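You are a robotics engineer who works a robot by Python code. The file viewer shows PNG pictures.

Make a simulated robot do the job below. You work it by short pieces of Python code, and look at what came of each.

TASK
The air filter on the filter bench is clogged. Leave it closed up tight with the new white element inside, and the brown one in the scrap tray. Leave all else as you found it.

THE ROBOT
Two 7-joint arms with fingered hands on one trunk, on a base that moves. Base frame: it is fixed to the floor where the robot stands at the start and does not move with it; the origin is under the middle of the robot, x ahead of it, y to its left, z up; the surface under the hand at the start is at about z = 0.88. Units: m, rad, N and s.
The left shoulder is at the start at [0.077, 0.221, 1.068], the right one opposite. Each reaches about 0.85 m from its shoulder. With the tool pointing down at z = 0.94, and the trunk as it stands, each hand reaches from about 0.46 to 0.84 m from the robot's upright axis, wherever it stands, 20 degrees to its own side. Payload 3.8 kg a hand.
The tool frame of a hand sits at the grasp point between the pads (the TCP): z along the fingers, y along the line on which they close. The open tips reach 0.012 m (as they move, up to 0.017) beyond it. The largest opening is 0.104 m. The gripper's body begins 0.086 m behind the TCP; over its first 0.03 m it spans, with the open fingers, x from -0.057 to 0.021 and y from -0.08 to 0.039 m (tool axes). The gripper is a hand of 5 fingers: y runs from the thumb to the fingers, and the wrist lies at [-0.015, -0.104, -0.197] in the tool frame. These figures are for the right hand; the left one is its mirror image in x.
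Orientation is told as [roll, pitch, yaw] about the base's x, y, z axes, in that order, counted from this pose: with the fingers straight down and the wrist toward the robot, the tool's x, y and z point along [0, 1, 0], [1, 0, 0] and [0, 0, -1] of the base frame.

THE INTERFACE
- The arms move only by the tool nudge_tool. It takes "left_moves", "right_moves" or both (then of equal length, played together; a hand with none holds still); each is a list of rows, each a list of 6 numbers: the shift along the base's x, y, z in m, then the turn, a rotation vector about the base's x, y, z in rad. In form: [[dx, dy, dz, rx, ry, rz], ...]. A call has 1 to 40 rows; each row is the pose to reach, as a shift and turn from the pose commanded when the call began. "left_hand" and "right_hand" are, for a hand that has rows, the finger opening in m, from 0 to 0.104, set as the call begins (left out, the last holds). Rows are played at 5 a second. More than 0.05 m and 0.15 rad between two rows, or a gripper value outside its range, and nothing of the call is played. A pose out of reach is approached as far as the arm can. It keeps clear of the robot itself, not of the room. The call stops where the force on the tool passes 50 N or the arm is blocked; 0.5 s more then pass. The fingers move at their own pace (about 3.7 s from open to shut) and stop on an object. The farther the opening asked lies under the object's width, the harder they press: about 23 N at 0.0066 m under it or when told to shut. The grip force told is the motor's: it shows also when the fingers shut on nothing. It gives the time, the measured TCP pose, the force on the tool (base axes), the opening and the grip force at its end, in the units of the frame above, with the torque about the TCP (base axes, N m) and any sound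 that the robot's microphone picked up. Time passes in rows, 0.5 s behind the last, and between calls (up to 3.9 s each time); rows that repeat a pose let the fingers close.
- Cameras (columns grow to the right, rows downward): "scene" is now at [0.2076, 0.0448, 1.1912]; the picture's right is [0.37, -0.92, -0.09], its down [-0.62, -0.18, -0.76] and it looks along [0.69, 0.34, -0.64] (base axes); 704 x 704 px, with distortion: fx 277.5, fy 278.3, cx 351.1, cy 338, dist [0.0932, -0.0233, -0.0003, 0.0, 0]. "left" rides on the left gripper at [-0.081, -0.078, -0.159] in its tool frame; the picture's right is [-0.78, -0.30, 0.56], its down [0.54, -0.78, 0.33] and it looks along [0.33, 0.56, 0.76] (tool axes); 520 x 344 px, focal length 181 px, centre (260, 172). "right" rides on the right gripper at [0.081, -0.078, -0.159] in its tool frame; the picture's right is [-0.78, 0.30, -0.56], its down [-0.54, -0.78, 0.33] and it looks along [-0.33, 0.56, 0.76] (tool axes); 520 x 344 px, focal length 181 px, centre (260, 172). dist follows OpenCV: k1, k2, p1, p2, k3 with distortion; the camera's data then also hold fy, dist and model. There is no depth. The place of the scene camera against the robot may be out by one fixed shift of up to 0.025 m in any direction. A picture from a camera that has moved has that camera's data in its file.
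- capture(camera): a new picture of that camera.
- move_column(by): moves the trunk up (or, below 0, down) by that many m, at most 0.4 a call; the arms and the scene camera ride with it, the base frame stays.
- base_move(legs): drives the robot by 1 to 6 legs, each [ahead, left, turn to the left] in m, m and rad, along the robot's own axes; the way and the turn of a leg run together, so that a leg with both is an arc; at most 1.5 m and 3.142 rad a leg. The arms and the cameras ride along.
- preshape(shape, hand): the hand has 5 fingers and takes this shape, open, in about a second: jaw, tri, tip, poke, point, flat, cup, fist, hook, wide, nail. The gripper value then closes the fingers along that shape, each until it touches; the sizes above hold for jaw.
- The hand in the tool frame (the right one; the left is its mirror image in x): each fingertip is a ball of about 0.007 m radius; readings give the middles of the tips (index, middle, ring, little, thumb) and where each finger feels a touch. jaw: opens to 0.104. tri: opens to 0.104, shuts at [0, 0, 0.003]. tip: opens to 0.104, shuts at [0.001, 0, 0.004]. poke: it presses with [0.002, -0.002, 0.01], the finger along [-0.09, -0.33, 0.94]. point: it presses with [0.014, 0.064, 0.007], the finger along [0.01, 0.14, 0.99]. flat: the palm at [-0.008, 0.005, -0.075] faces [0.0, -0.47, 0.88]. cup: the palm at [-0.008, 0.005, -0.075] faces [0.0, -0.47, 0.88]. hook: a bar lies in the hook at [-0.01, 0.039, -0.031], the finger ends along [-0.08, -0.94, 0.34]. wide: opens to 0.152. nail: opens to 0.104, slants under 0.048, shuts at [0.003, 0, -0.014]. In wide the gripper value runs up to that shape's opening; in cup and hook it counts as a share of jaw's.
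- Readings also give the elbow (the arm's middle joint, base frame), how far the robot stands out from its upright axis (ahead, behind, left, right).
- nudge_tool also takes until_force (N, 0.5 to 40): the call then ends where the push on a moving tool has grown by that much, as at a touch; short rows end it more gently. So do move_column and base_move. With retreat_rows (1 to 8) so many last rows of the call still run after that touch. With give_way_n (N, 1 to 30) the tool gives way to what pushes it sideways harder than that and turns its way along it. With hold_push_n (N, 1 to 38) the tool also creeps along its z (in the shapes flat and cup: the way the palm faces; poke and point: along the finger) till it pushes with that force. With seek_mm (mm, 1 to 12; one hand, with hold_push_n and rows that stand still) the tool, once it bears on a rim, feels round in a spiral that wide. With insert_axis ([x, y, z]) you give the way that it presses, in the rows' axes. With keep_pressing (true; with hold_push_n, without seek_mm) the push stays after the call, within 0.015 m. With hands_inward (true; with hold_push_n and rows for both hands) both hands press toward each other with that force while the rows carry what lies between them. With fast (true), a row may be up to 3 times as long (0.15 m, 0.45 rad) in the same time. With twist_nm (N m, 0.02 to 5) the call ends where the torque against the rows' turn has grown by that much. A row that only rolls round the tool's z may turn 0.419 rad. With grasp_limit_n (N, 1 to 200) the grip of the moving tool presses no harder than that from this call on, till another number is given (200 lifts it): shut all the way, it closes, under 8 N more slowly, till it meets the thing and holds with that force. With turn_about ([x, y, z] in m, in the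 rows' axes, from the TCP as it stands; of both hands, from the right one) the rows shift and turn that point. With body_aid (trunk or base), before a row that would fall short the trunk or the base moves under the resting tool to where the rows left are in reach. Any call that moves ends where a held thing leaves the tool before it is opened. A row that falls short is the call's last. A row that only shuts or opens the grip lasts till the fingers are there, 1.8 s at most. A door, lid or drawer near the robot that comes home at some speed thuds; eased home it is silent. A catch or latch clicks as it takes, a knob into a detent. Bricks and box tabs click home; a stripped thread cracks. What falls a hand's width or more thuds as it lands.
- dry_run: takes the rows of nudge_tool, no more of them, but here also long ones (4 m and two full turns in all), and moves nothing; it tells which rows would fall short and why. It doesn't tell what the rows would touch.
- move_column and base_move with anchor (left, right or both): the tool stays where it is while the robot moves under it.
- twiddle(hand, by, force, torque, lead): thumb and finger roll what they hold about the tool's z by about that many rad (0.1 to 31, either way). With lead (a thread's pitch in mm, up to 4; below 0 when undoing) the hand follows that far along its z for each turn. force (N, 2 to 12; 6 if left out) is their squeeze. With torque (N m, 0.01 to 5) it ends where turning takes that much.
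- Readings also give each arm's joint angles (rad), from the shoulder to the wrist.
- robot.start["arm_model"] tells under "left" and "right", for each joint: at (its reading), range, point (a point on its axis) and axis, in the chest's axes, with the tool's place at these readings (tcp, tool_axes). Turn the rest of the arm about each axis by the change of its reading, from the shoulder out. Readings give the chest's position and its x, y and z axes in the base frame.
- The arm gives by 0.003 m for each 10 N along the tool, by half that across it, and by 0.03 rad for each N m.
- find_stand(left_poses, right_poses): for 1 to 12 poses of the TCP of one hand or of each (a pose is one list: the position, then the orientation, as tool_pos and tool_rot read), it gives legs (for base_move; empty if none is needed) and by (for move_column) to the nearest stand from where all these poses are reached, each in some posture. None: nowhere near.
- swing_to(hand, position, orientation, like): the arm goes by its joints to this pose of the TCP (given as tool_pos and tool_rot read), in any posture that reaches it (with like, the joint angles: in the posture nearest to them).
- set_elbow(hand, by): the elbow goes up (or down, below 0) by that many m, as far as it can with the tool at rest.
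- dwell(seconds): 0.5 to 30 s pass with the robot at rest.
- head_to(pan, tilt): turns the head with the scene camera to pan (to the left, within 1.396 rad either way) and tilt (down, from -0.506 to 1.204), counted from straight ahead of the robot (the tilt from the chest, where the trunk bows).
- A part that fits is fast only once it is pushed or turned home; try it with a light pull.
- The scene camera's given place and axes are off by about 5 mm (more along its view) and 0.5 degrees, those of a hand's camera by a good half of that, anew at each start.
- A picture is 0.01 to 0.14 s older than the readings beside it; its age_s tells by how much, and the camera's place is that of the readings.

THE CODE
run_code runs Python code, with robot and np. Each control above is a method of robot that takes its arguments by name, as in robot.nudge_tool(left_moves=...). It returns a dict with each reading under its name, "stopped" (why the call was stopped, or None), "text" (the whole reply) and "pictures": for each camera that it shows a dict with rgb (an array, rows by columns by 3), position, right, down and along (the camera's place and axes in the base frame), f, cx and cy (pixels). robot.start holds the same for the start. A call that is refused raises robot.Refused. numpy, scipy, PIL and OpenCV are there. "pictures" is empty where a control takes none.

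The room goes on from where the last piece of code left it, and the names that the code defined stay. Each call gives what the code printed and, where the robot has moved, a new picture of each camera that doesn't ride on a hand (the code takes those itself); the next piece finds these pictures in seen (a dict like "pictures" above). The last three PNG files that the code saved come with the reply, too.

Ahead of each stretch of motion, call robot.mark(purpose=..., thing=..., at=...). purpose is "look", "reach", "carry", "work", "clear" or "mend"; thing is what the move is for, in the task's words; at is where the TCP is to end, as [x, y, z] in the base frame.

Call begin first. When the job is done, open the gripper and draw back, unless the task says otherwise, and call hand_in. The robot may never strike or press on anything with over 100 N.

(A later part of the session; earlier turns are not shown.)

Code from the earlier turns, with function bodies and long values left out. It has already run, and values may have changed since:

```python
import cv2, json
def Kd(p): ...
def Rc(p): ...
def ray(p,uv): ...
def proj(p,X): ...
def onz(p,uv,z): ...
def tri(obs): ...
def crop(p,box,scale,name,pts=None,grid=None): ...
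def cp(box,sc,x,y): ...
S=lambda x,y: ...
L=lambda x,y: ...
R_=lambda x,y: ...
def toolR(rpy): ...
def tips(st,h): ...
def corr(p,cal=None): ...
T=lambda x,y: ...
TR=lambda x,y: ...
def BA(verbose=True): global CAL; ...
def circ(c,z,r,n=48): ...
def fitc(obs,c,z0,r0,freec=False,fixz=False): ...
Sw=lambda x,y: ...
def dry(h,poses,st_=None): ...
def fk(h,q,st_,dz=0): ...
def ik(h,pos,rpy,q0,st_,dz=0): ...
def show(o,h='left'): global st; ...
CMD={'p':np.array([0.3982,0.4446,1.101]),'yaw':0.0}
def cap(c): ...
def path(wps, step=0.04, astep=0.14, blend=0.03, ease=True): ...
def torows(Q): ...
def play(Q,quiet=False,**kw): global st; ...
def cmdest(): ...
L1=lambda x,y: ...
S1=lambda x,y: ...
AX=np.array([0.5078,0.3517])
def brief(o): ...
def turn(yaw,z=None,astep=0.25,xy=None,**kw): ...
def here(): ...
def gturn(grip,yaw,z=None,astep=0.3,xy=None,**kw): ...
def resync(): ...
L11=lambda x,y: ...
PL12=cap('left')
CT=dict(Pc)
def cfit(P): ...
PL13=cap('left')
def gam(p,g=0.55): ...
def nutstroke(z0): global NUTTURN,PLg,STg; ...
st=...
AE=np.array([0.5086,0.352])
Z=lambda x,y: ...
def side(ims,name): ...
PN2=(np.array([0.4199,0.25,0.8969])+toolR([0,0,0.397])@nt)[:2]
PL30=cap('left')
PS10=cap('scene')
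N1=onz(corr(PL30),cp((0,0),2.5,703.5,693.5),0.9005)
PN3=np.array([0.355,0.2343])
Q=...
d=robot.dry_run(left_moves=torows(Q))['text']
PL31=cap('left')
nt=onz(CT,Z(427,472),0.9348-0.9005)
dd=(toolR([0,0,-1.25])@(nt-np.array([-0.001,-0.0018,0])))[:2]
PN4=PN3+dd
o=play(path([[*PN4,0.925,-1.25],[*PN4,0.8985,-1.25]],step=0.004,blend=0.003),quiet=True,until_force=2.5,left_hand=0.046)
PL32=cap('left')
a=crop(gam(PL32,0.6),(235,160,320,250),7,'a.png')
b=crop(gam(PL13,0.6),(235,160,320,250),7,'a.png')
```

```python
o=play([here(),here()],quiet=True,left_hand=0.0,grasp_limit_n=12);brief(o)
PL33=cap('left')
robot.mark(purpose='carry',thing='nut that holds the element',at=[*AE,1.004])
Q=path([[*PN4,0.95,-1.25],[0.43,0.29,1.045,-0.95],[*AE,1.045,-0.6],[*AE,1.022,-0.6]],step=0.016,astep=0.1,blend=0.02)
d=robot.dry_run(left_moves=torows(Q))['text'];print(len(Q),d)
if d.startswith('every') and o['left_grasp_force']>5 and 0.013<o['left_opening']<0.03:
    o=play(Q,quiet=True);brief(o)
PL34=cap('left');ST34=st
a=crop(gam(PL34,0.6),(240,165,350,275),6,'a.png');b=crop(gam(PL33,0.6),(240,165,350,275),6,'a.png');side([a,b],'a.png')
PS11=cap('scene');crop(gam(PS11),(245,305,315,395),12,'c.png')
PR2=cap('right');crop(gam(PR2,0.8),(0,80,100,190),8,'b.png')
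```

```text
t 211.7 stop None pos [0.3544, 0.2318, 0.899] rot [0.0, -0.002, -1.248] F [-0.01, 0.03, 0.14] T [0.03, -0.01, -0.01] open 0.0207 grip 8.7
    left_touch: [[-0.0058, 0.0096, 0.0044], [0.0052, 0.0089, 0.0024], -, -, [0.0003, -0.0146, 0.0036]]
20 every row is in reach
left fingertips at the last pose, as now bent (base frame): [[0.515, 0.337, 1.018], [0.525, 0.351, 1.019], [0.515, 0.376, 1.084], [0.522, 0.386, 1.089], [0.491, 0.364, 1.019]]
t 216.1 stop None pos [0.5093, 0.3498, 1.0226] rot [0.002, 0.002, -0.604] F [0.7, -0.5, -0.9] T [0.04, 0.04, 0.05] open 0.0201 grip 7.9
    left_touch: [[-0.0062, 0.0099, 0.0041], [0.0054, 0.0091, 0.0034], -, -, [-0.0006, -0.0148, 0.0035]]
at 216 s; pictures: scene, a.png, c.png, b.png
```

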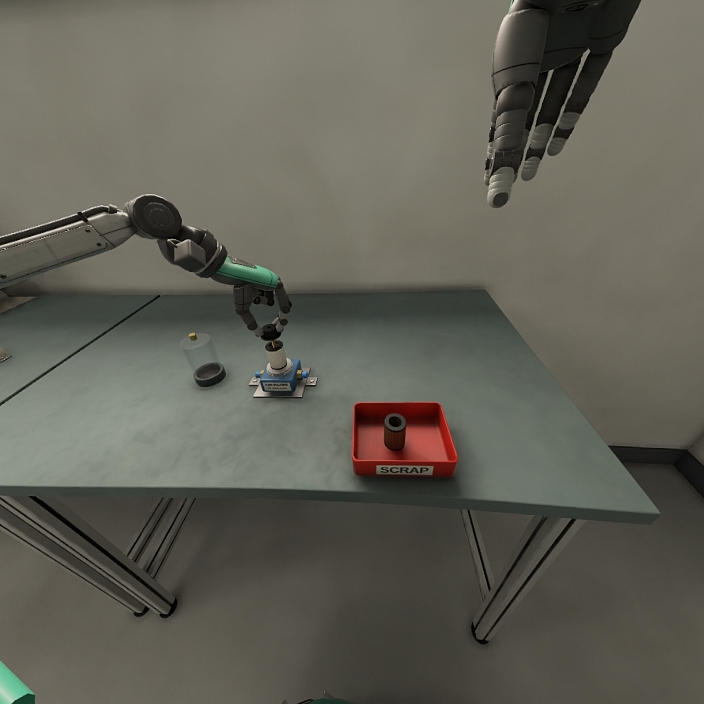

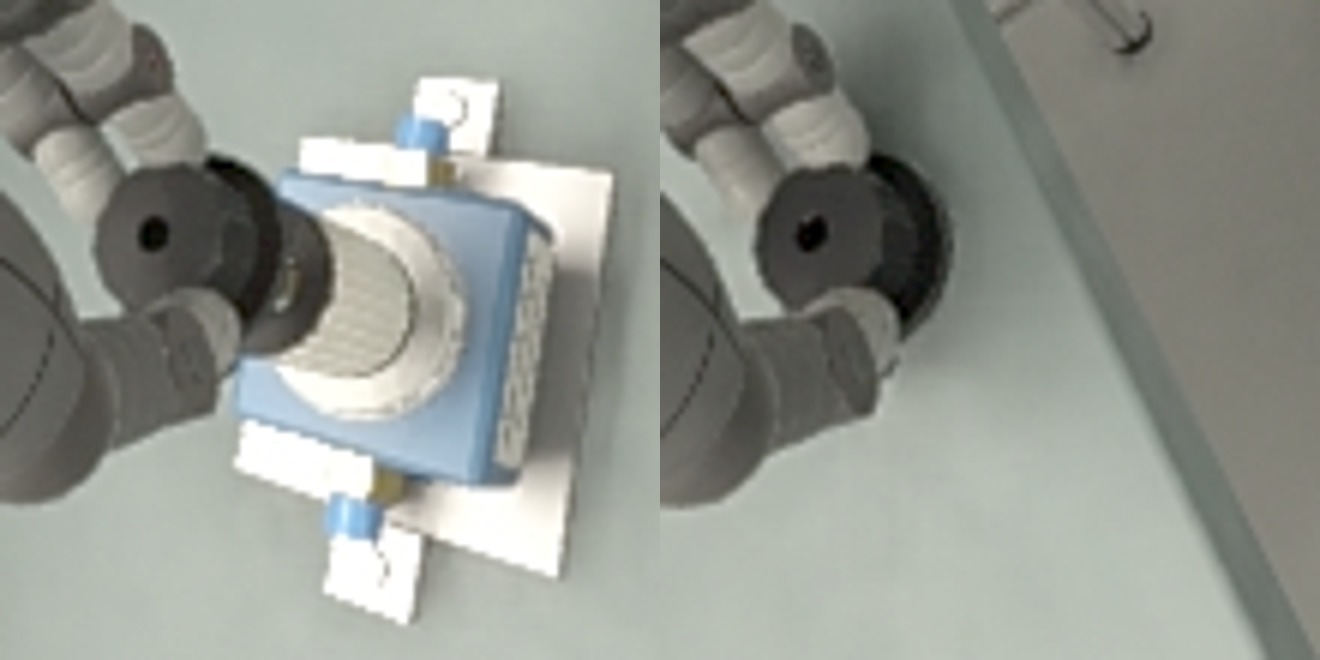

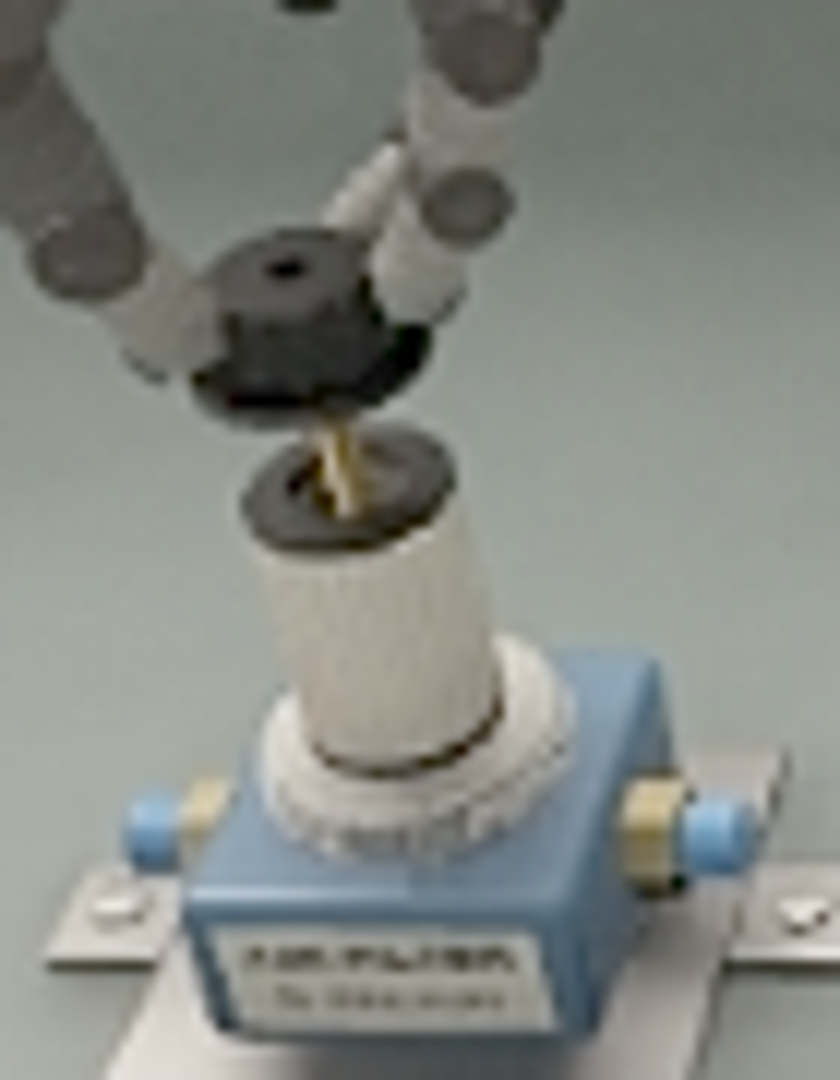

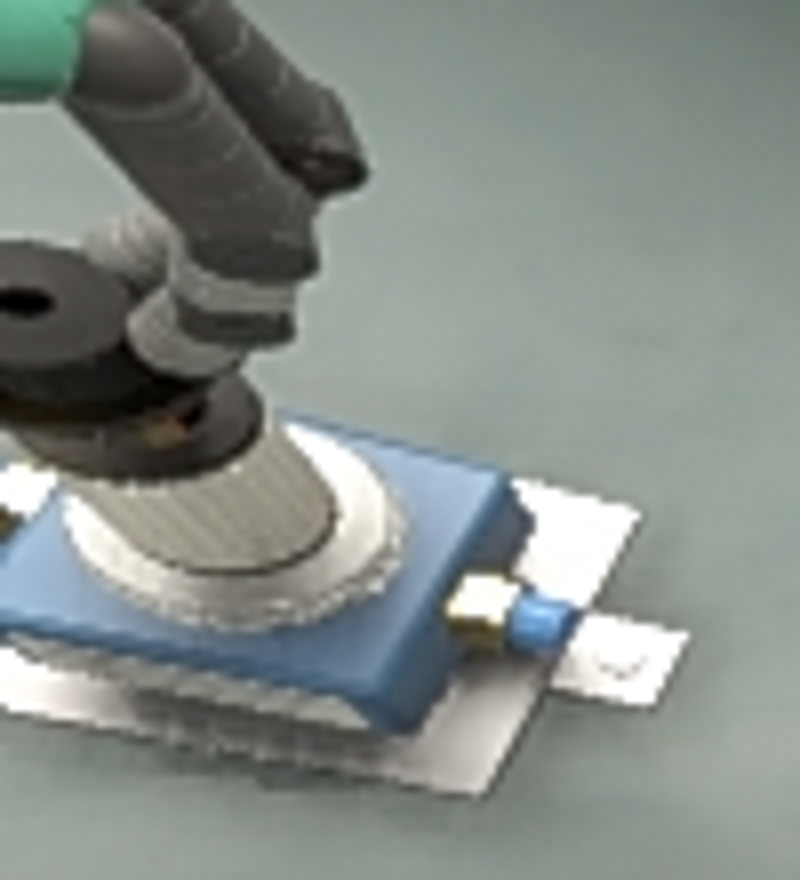

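```python
def avgcap(c,n=6):
    ps=[cap(c) for _ in range(n)];q=dict(ps[0]);q['rgb']=np.mean([x['rgb'] for x in ps],0).astype(np.uint8);return q
def reg(A,B,box,mode=cv2.MOTION_TRANSLATION):
    a=cv2.cvtColor(A['rgb'],cv2.COLOR_RGB2GRAY).astype(np.float32);b=cv2.cvtColor(B['rgb'],cv2.COLOR_RGB2GRAY).astype(np.float32)
    M=np.array([[1,0,box[0]],[0,1,box[1]]],np.float32)
    cc,M=cv2.findTransformECC(a[box[1]:box[3],box[0]:box[2]],b,M,mode,(3,200,1e-6),None,3)
    return round(cc,3),np.round(M[:,2]-box[:2],2)
for box in [(302,172,348,215),(278,232,345,272),(305,195,345,250)]: print(reg(PL12,PL34,box))
def darkc(p,uv,r=4):
    g=cv2.cvtColor(p['rgb'],cv2.COLOR_RGB2GRAY).astype(float);u,v=uv
    for _ in range(3):
        Y,X=np.mgrid[0:g.shape[0],0:g.shape[1]];D=np.hypot(X-u,Y-v)
        bg=np.median(g[(D>r)&(D<r+2)]);w=np.clip(bg-g-2,0,None)*(D<=r);u,v=(w*X).sum()/w.sum(),(w*Y).sum()/w.sum()
    return np.array([u,v])
h34=darkc(PL34,cp((240,165),6,153,233));h12=darkc(PL12,Z(387,472));print(h34,h12)
print('nut in hand',onz(CT,h34,-0.0015),'axis in PL12',onz(CT,h12,0.0225))
S11=lambda x,y:cp((245,305),12,x,y);R2=lambda x,y:cp((0,80),8,x,y)
print('scene nut',onz(corr(PS11),S11(284,268),1.0235),'elem top',onz(corr(PS11),S11(349,486),0.9835))
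print('right nut',onz(corr(PR2),R2(22,302),1.0235),fitc([(PR2,[R2(*q) for q in [(35,455),(100,480),(170,477),(240,450),(262,415),(245,380)]])],AX,0.9835,0.0168,freec=True,fixz=True))
```

```text
(0.955, array([ 0.04, -0.45]))
(0.898, array([0.13, 0.17]))
(0.961, array([ 0.41, -0.09]))
[265.42420814 203.55995475] [275.33877551 207.08979592]
nut in hand [-0.0007434  -0.00284739 -0.0015    ] axis in PL12 [ 0.00024345 -0.00170111  0.0225    ]
scene nut [0.50609202 0.35230073 1.0235    ] elem top [0.5045418  0.34941762 0.9835    ]
right nut [0.50583529 0.35099257 1.0235    ] (array([0.9835, 0.0166, 0.5072, 0.3504]), array([-0. ,  0.2, -0.2, -0.1,  0.2, -0.1]))
at 216 s; pictures: none, as the robot has not moved
```

```python
A2=np.array([0.5098,0.3518])
o=play(path([[*A2,1.018,-0.6],[*A2,0.999,-0.6]],step=0.0015,blend=0.001,ease=False),quiet=True,until_force=2.0);brief(o)
resync()
PL35=avgcap('left');ST35=st
a=crop(gam(PL35,0.6),(240,165,350,275),6,'a.png');b=crop(gam(PL13,0.6),(240,165,350,275),6,'a.png');side([a,b],'a.png')
PS12=avgcap('scene');crop(gam(PS12),(245,305,315,395),12,'c.png')
PR3=avgcap('right');crop(gam(PR3,0.8),(0,80,100,190),8,'b.png')
print(darkc(PL35,h34))
```

```text
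t 219.7 stop stopped in row 15 (left hand): the force on the tool changed by as much as was asked; the commanded pose now lies on the row's line, as far along as the tool got pos [0.5108, 0.3519, 1.0019] rot [0.002, 0.002, -0.604] F [1.9, 1.0, -1.5] T [-0.02, 0.01, -0.03] open 0.0189 grip 8.0
    left_touch: [[-0.0065, 0.0099, 0.0036], [0.0061, 0.0089, 0.0049], -, -, [-0.0002, -0.0156, 0.002]]
    stopped in row 15 (left hand): the force on the tool changed by as much as was asked; the commanded pose now lies on the row's line, as far along as the tool got
cmd est [0.5097 0.3518 1.0029] -0.596 was {'p': array([0.5098, 0.3518, 0.999 ]), 'yaw': -0.6}
[265.53902798 203.35935199]
at 220 s; pictures: scene, a.png, c.png, b.png
```

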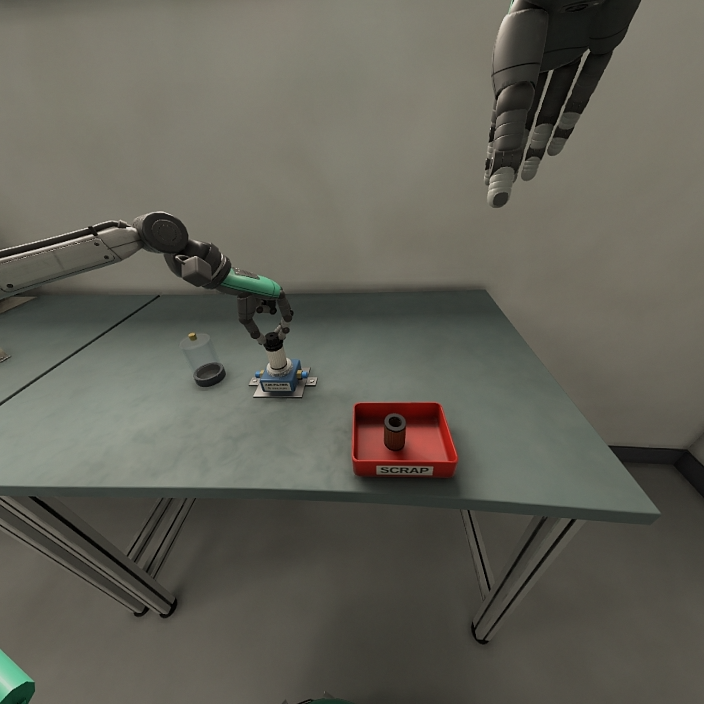

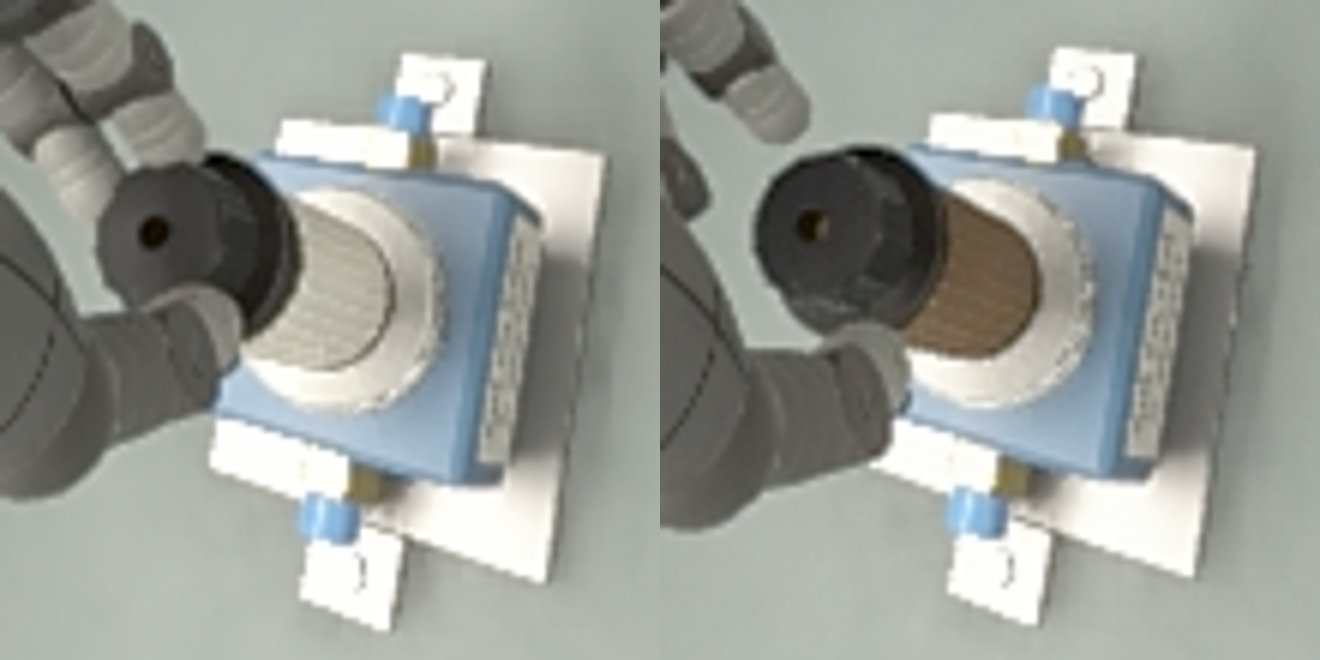

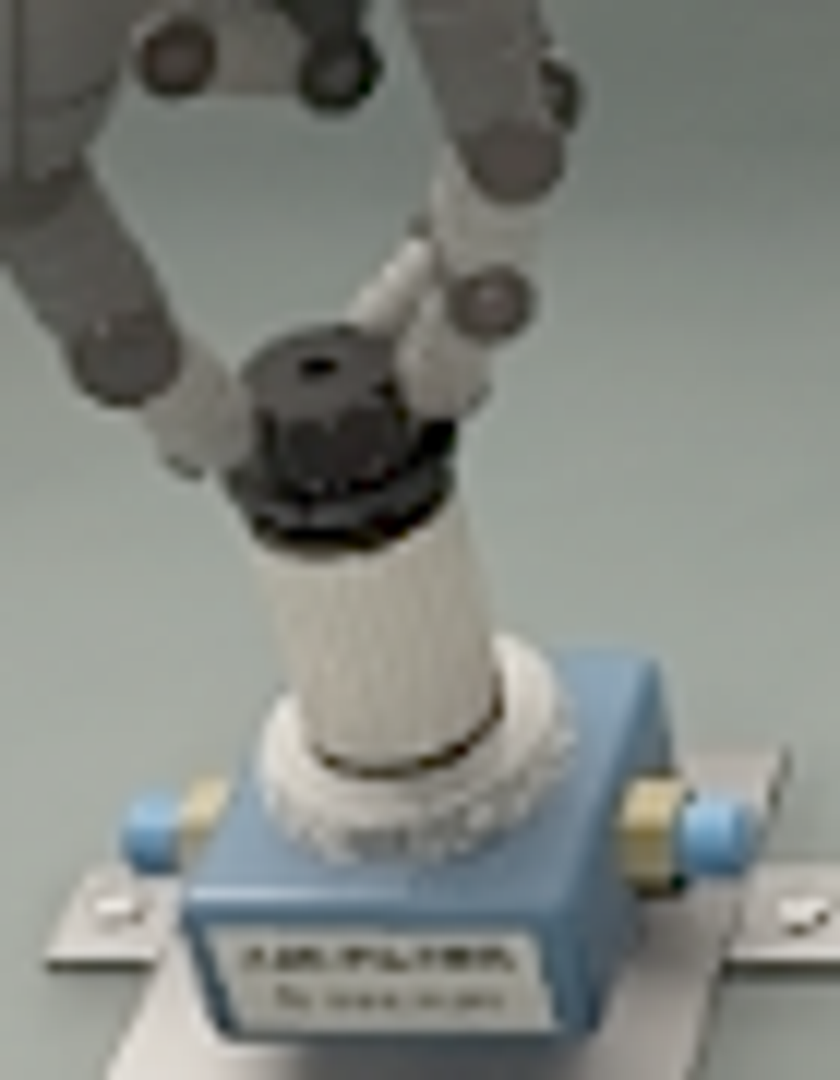

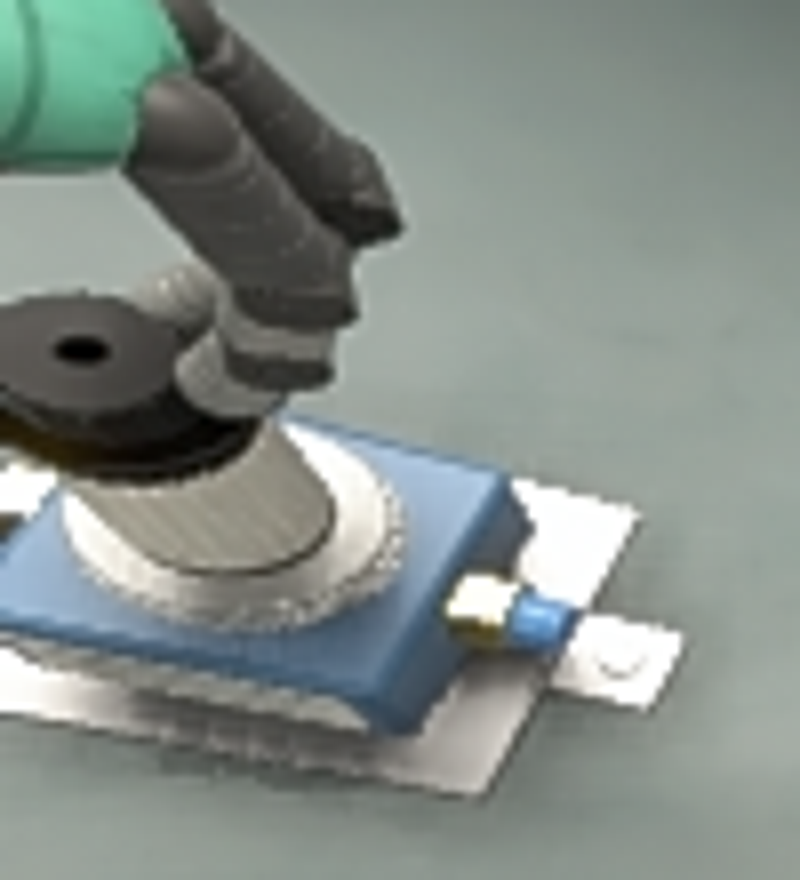

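```python
robot.mark(purpose='work',thing='nut that holds the element',at=[0.5086,0.352,0.998])
o=turn(-2.1,1.0008,astep=0.16,xy=[0.508,0.3512],twist_nm=0.16)
if o['stopped']: resync()
NUTON=-0.6-CMD['yaw']
PL36=avgcap('left');crop(gam(PL36,0.6),(240,165,350,275),6,'a.png')
PS13=avgcap('scene');crop(gam(PS13),(245,305,315,395),12,'c.png')
```

```text
t 222.4 stop None pos [0.5085, 0.3503, 1.0022] rot [-0.003, 0.003, -2.101] F [0.3, -2.7, 0.3] T [-0.03, -0.01, 0.02] open 0.0199 grip 12.5
    left_touch: [[-0.0064, 0.0109, 0.0042], [0.0065, 0.009, 0.004], -, -, [-0.0001, -0.0147, 0.0027]]
at 222 s; pictures: scene, a.png, c.png
```

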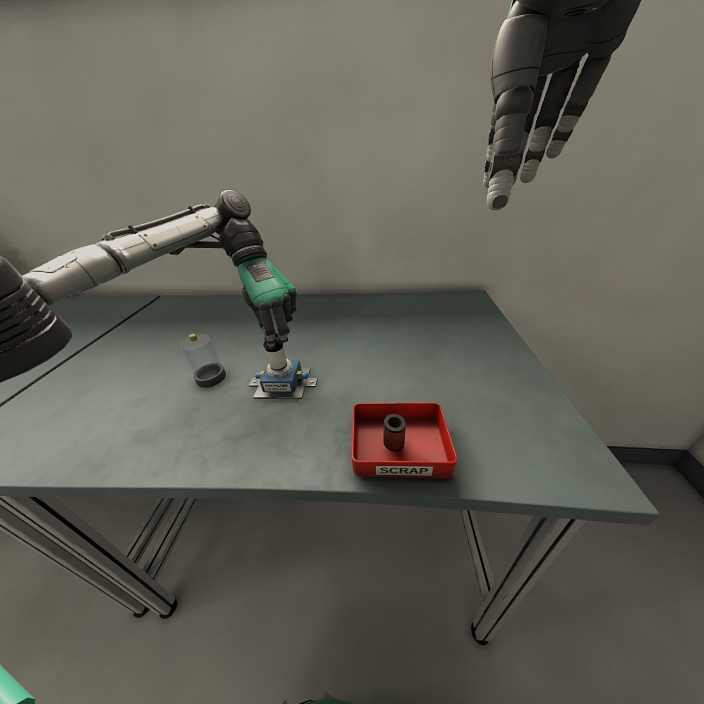

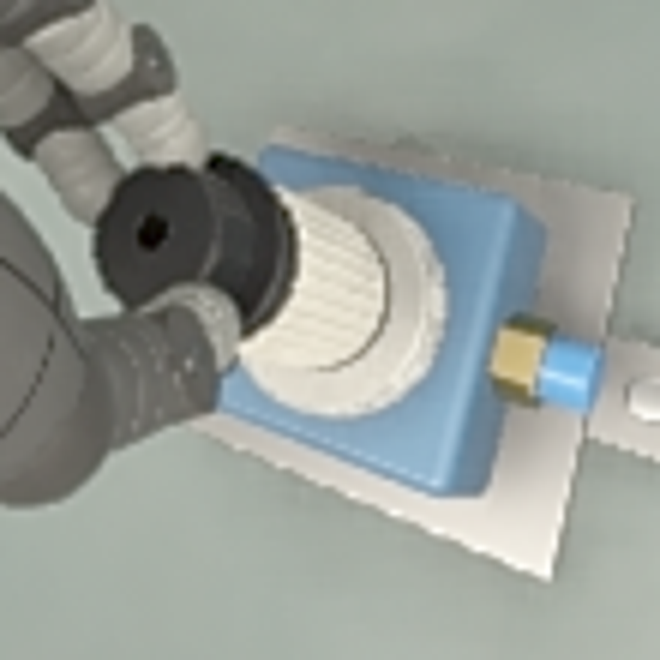

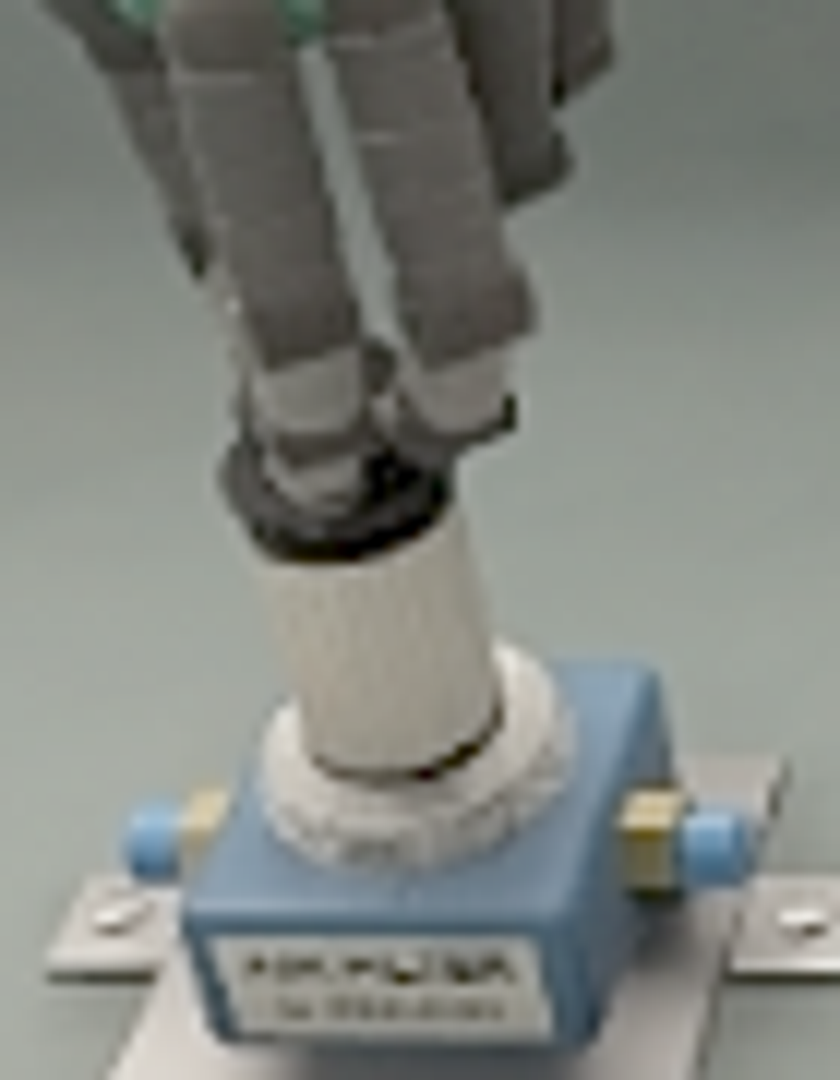

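```python
A3=np.array([0.5087,0.3519])
o=gturn(0.04,2.0,1.0015,astep=0.33,xy=A3)
if o['stopped'] is None:
    o=play([here()],quiet=True,left_hand=0.0,grasp_limit_n=14);brief(o)
    Q=path([[*A3,0.9998,1.0],[*A3,0.9995,-1.0],[*A3,1.0035,-2.1]],astep=0.26,blend=0.0002)
    o=play(Q,quiet=True,twist_nm=0.2);brief(o)
    if o['stopped']: resync()
    NUTON+=2.0-CMD['yaw'];print(NUTON)
PL37=avgcap('left');crop(gam(PL37,0.6),(240,165,350,275),6,'a.png')
PS13=avgcap('scene');crop(gam(PS13),(245,305,315,395),12,'c.png')
```

```text
rows 15 dt 4.3
t 226.7 stop None pos [0.5087, 0.3526, 1.0024] rot [0.003, 0.0, 2.001] F [0.8, -0.4, 1.0] T [0.01, 0.0, -0.01] open 0.041 grip 0.0
t 228.4 stop None pos [0.5085, 0.3529, 1.002] rot [0.003, -0.002, 1.999] F [-0.34, 0.53, 0.24] T [0.02, 0.02, 0.02] open 0.0193 grip 9.7
    left_touch: [[-0.0068, 0.0093, 0.0039], [0.0059, 0.0103, 0.0038], -, -, [-0.0002, -0.0145, 0.0033]]
t 232.2 stop None pos [0.5098, 0.3501, 1.0016] rot [0.004, -0.002, -2.101] F [-1.9, -0.5, -2.1] T [0.0, 0.03, 0.02] open 0.0173 grip 14.1
    left_touch: [[-0.0079, 0.0102, 0.0035], [0.0058, 0.0104, 0.0035], -, -, [0.0002, -0.0141, 0.0032]]
5.6
at 232 s; pictures: scene, a.png, c.png
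```

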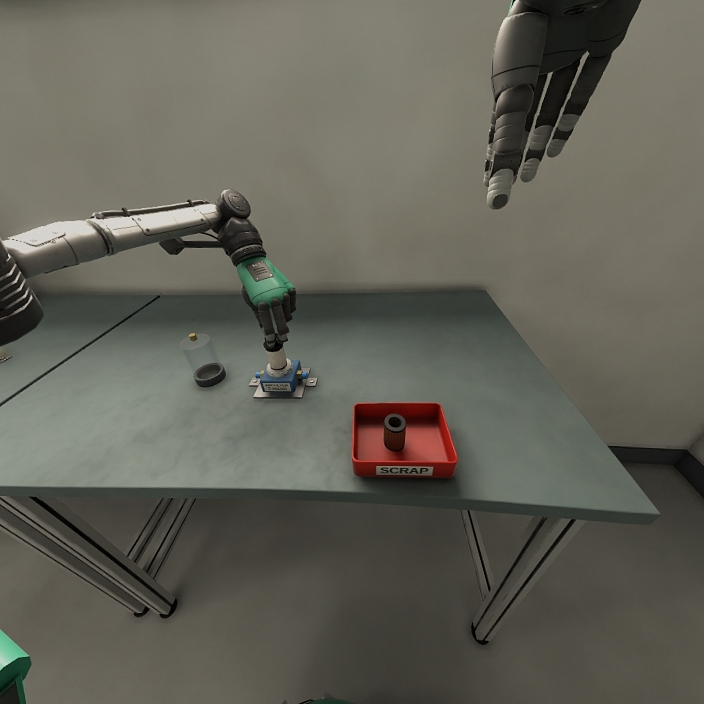

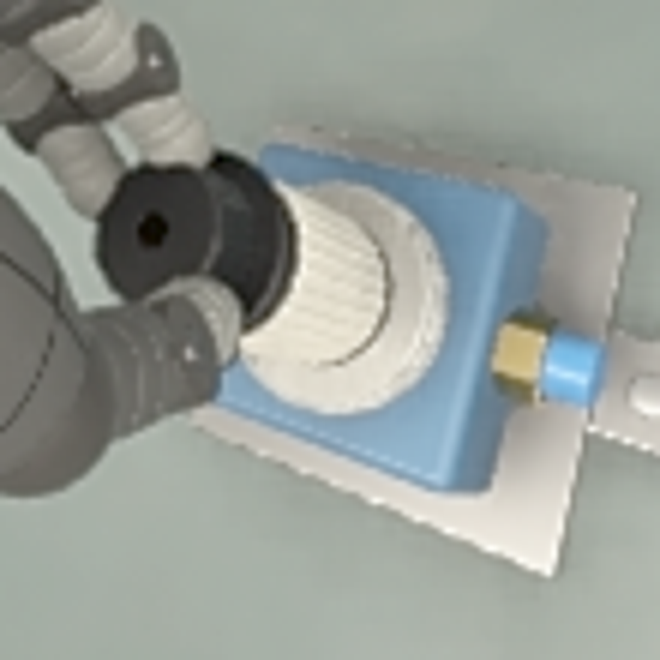

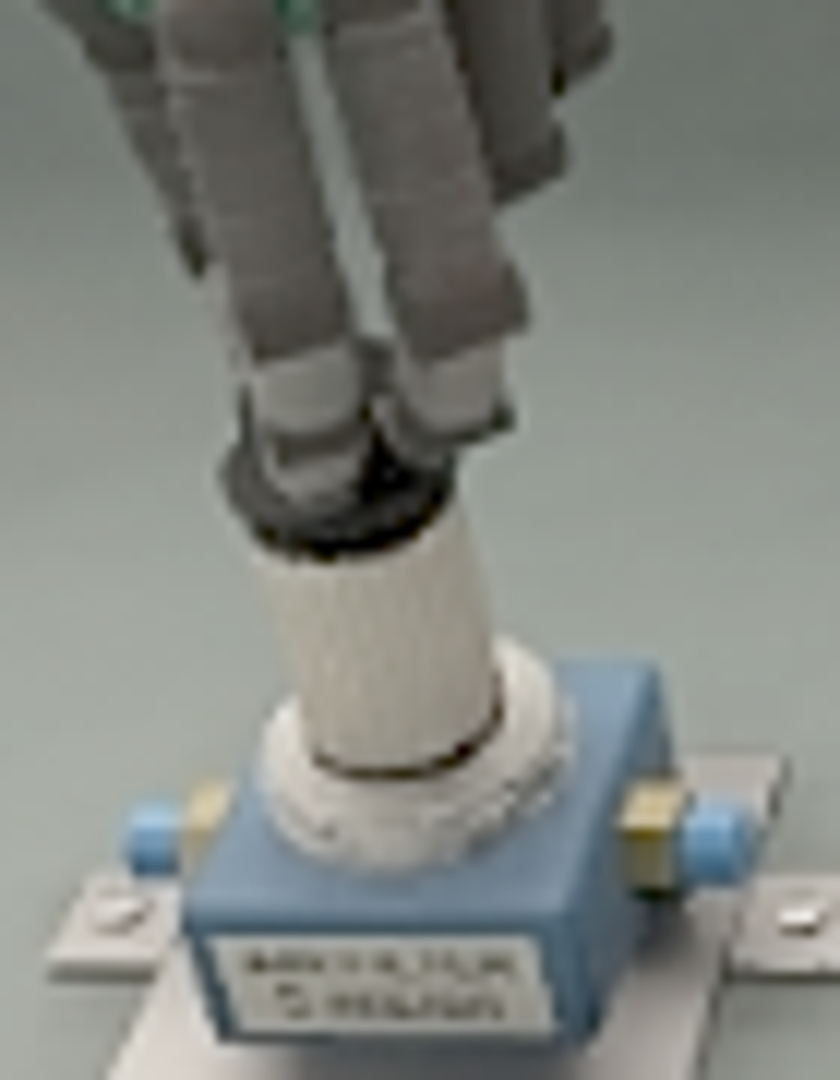

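```python
def nuton(z0,astep=0.28,tw=0.15):
    global NUTON
    o=gturn(0.04,2.05,z0,astep=0.33,xy=A3)
    if o['stopped']: return 'stop-open'
    o=play([here()],quiet=True,left_hand=0.0,grasp_limit_n=14);brief(o)
    o=turn(-2.1,z0-0.0009,astep=astep,twist_nm=tw)
    if o['stopped']: resync()
    NUTON+=2.05-CMD['yaw']
    return 'stopped' if o['stopped'] else ('torque' if o['left_ft_torque'][2]>0.1 else 'go')
for z0 in (1.0008,1.0002,0.9995):
    res=nuton(z0);print(res,NUTON)
    if res!='go':break
PL38=avgcap('left');crop(gam(PL38,0.6),(240,165,350,275),6,'a.png')
PS13=avgcap('scene');crop(gam(PS13),(245,305,315,395),12,'c.png')
```

```text
rows 15 dt 4.6
t 236.8 stop None pos [0.5104, 0.3508, 1.0012] rot [0.001, -0.001, 2.045] F [-0.4, -0.4, 0.6] T [0.0, 0.0, 0.01] open 0.0413 grip 0.1
t 238.5 stop None pos [0.5105, 0.3507, 1.0017] rot [0.003, -0.001, 2.047] F [-0.26, 0.35, -0.06] T [0.01, 0.0, 0.01] open 0.0199 grip 10.0
    left_touch: [[-0.0068, 0.0119, 0.0038], [0.0067, 0.0128, 0.0034], -, -, [0.0002, -0.0117, 0.0024]]
t 242.1 stop None pos [0.5079, 0.3544, 1.0004] rot [0.005, 0.002, -2.097] F [-0.8, 2.1, 1.4] T [0.0, 0.01, 0.04] open 0.0195 grip 13.5
    left_touch: [[-0.0072, 0.0126, 0.0032], [0.007, 0.0123, 0.0044], -, -, [0.0008, -0.0118, 0.0031]]
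go 9.75
rows 15 dt 4.3
t 246.4 stop None pos [0.5092, 0.3505, 1.0003] rot [-0.002, 0.001, 2.049] F [0.1, -0.6, -0.3] T [0.02, -0.02, -0.01] open 0.0405 grip 0.0
t 248.1 stop None pos [0.5088, 0.3508, 1.0005] rot [-0.001, 0.001, 2.049] F [0.0, 0.29, 0.09] T [-0.02, 0.0, 0.02] open 0.0208 grip 9.8
    left_touch: [[-0.0065, 0.0117, 0.004], [0.0057, 0.0121, 0.0041], -, -, [-0.0001, -0.0125, 0.0021]]
t 251.8 stop None pos [0.5106, 0.3521, 0.9994] rot [0.002, -0.004, -2.102] F [2.9, 0.3, -0.1] T [0.02, -0.02, 0.01] open 0.0198 grip 14.4
    left_touch: [[-0.0076, 0.0122, 0.0038], [0.0055, 0.0115, 0.0035], -, -, [-0.0013, -0.0129, 0.0033]]
go 13.9
rows 15 dt 4.5
t 256.3 stop None pos [0.5099, 0.3517, 1.0002] rot [-0.002, 0.0, 2.053] F [0.4, -0.1, 0.4] T [0.02, 0.02, 0.01] open 0.0397 grip 0.0
t 258.0 stop None pos [0.51, 0.352, 1.0002] rot [-0.001, -0.001, 2.048] F [0.02, 0.45, -0.07] T [0.03, 0.04, 0.02] open 0.019 grip 10.2
    left_touch: [[-0.0058, 0.0133, 0.0038], [0.0073, 0.012, 0.0033], -, -, [-0.0001, -0.0129, 0.0023]]
t 261.7 stop None pos [0.5086, 0.353, 1.0003] rot [0.007, -0.01, -2.107] F [-0.3, 4.3, 0.7] T [0.01, -0.03, 0.03] open 0.018 grip 14.1
    left_touch: [[-0.0061, 0.0118, 0.004], [0.007, 0.0108, 0.0041], -, -, [-0.0017, -0.0131, 0.0031]]
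go 18.05
at 262 s; pictures: scene, a.png, c.png
```

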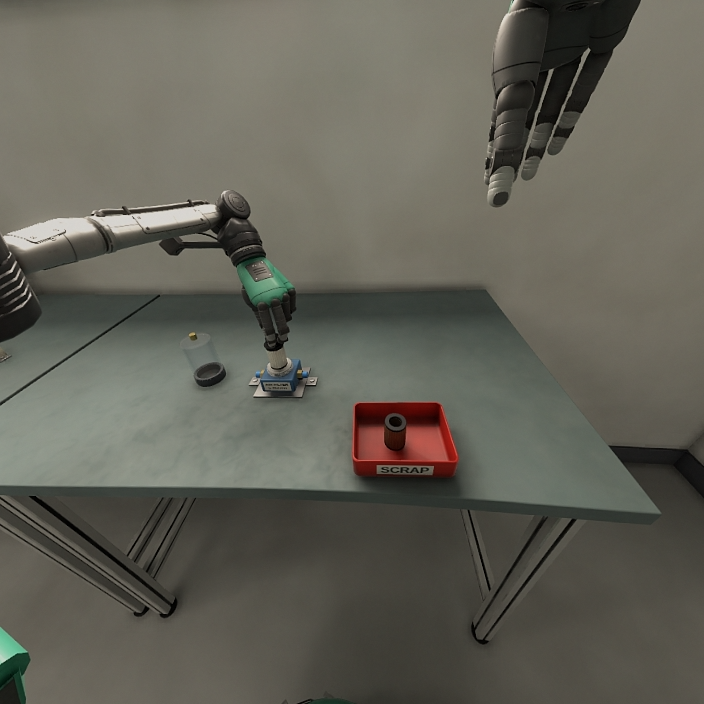

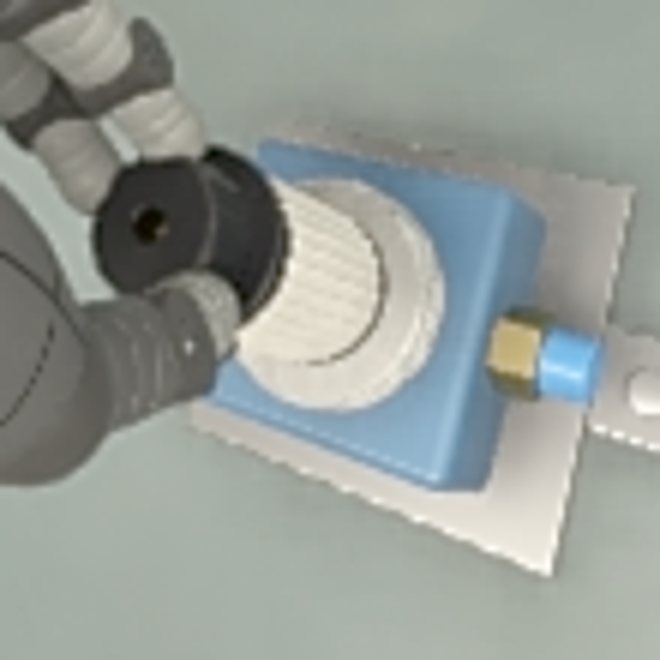

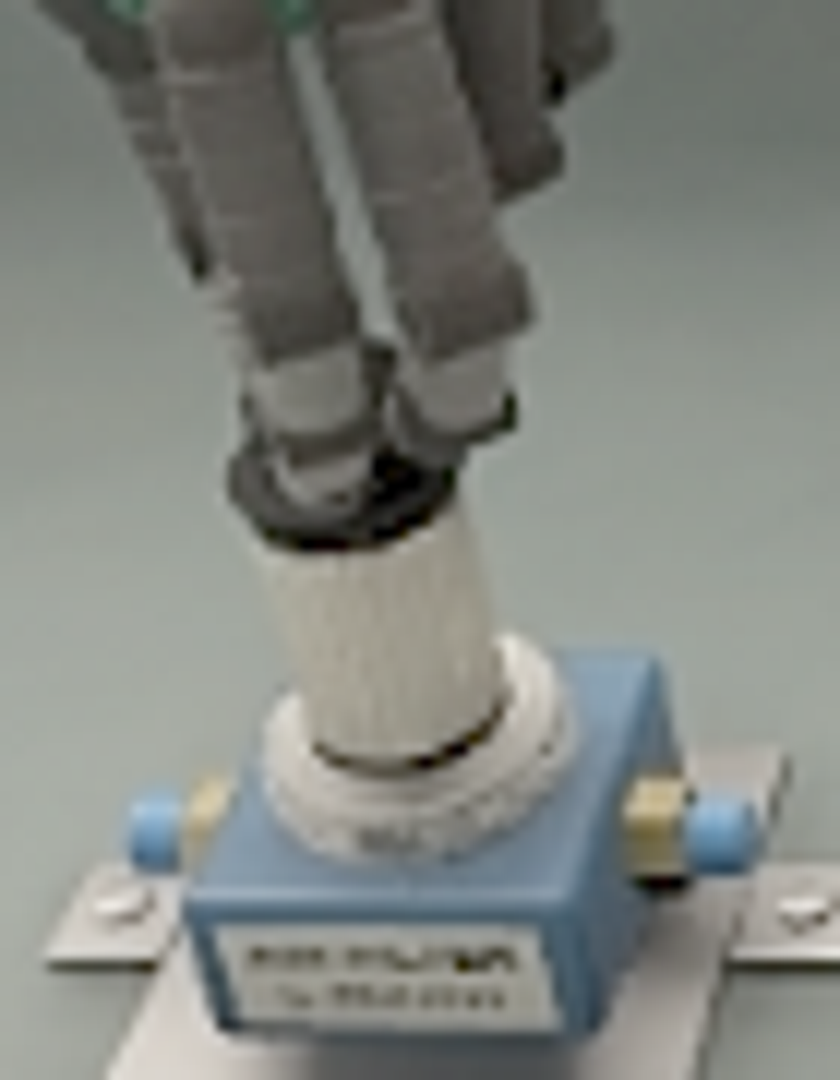

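```python
for z0 in (0.9989,0.9983):
    res=nuton(z0,astep=0.2);print(res,NUTON)
    if res!='go':break
PL38=avgcap('left');crop(gam(PL38,0.6),(240,165,350,275),8,'a.png')
PS13=avgcap('scene');crop(gam(PS13),(245,305,315,395),12,'c.png')
```

```text
rows 15 dt 4.5
t 266.2 stop None pos [0.5085, 0.3523, 0.9986] rot [0.004, 0.002, 2.047] F [0.0, 0.2, 0.9] T [-0.02, 0.0, -0.01] open 0.0388 grip 0.0
t 267.9 stop None pos [0.5083, 0.3527, 0.9988] rot [0.004, 0.004, 2.045] F [-0.25, 0.32, 0.16] T [0.05, -0.02, -0.01] open 0.0162 grip 9.7
    left_touch: [[-0.0069, 0.0128, 0.0049], [0.0069, 0.0111, 0.0036], -, -, [0.0002, -0.013, 0.0029]]
t 273.0 stop None pos [0.5088, 0.3522, 0.9982] rot [0.003, -0.003, -2.102] F [0.9, -0.4, -0.4] T [-0.01, 0.01, -0.02] open 0.0151 grip 9.4
    left_touch: [[-0.0074, 0.0118, 0.0055], [0.0057, 0.0114, 0.003], -, -, [-0.0008, -0.0126, 0.0028]]
go 22.200000000000003
rows 15 dt 4.4
t 277.4 stop None pos [0.5102, 0.3522, 0.9981] rot [0.001, 0.001, 2.051] F [0.8, 0.4, 0.2] T [0.01, 0.01, -0.01] open 0.0412 grip 0.0
t 279.1 stop None pos [0.5097, 0.3526, 0.9978] rot [0.004, 0.001, 2.047] F [-0.34, 0.54, -0.03] T [0.0, 0.02, -0.02] open 0.0192 grip 13.7
    left_touch: [[-0.0052, 0.0107, 0.0039], [0.0063, 0.0108, 0.004], -, -, [0.0, -0.0132, 0.0037]]
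t 284.1 stop stopped in row 22 (left hand): the torque grew by the amount asked; the commanded pose is now the measured one pos [0.5084, 0.3521, 0.9987] rot [0.005, -0.002, -2.022] F [-0.3, -0.9, 0.3] T [0.01, -0.02, 0.13] open 0.0175 grip 13.7
    left_touch: [[-0.007, 0.011, 0.0036], [0.006, 0.0106, 0.0039], -, -, [-0.0012, -0.013, 0.0032]]
    stopped in row 22 (left hand): the torque grew by the amount asked; the commanded pose is now the measured one
cmd est [0.5086 0.3513 0.9984] -2.03 was {'p': array([0.5087, 0.3519, 0.9974]), 'yaw': -2.1}
stopped 26.279673280985868
at 284 s; pictures: scene, a.png, c.png
```

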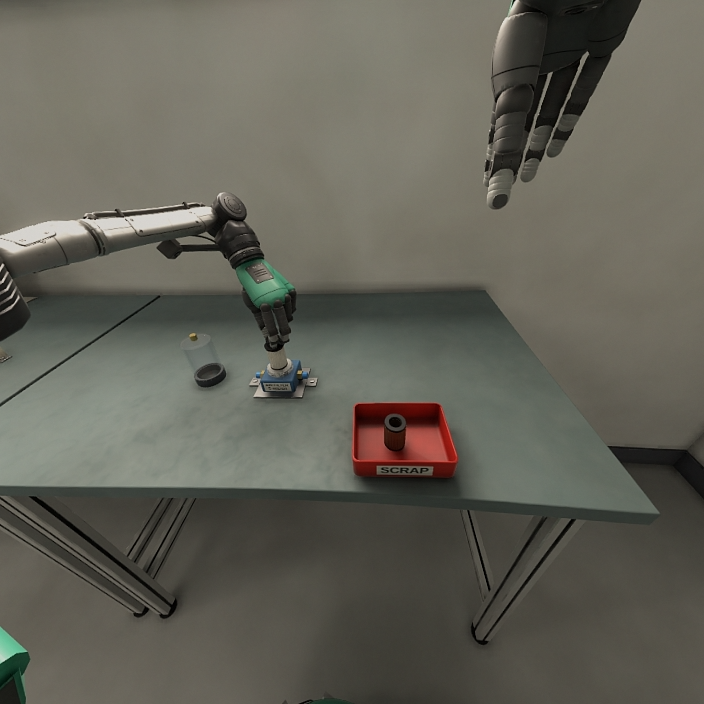

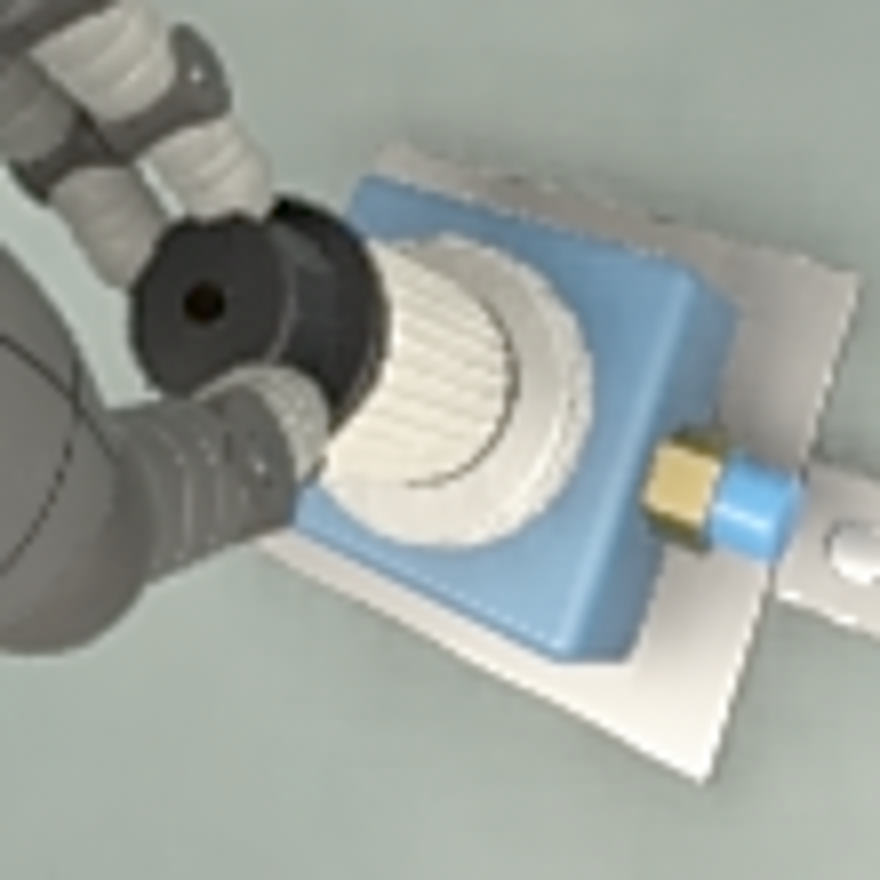

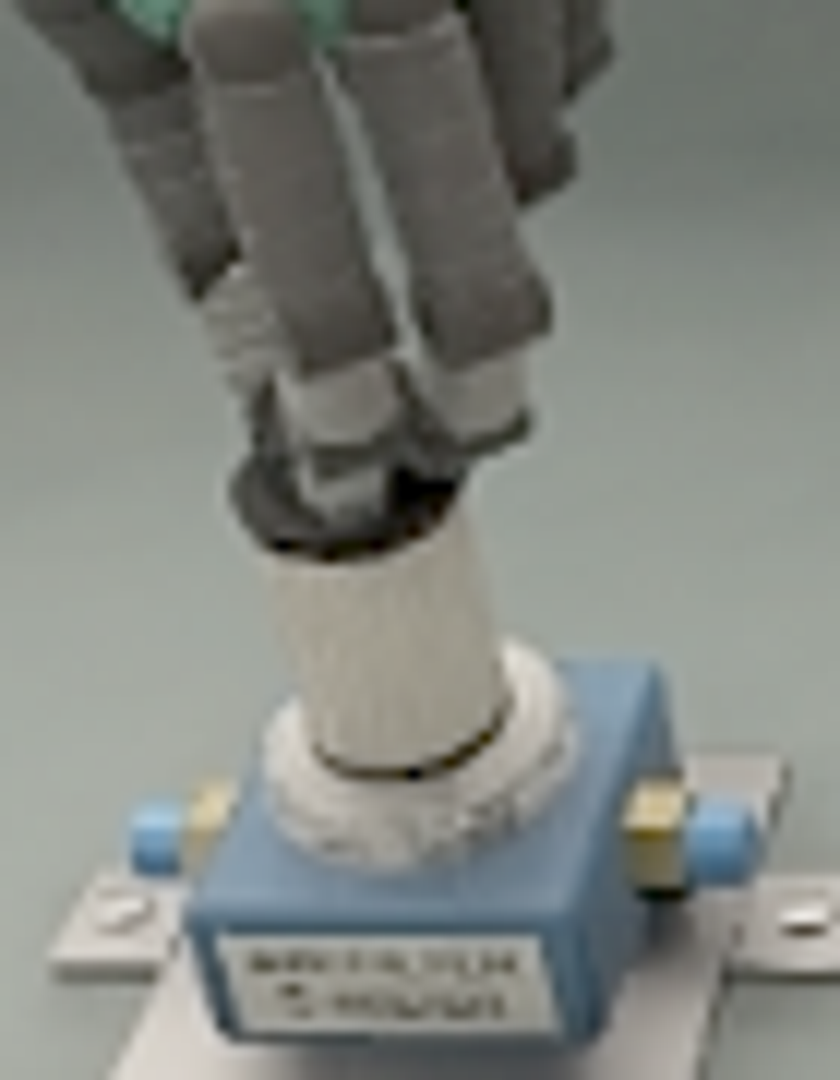

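```python
Q=path([[*CMD['p'],-2.3]],astep=0.035,ease=False)
d=robot.dry_run(left_moves=torows(Q))['text'];print(len(Q),d)
if d.startswith('every'):
    o=play(Q,quiet=True,twist_nm=0.15,left_hand=0.0,grasp_limit_n=20);brief(o)
    if o['stopped']: resync()
PL39=avgcap('left');a=crop(gam(PL39,0.5),(245,180,300,235),11,'a.png');b=crop(gam(PL38,0.5),(245,180,300,235),11,'a.png');side([a,b],'a.png')
```

```text
8 every row is in reach
left fingertips at the last pose, as now bent (base frame): [[0.492, 0.346, 0.994], [0.505, 0.336, 0.994], [0.53, 0.338, 1.064], [0.54, 0.332, 1.069], [0.52, 0.367, 0.995]]
t 287.4 stop stopped in row 7 (left hand): the torque grew by the amount asked; the commanded pose is now the measured one pos [0.508, 0.3525, 0.9985] rot [0.007, -0.005, -2.22] F [-2.0, 0.9, 1.2] T [-0.01, 0.02, 0.25] open 0.0169 grip 19.3
    left_touch: [[-0.0075, 0.0114, 0.0046], [0.0058, 0.0104, 0.0047], -, -, [0.0002, -0.0138, 0.0029]]
    stopped in row 7 (left hand): the torque grew by the amount asked; the commanded pose is now the measured one
cmd est [0.509  0.3514 0.9979] -2.227 was {'p': array([0.50859026, 0.35131382, 0.9984    ]), 'yaw': -2.3}
at 287 s; pictures: scene, a.png
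```

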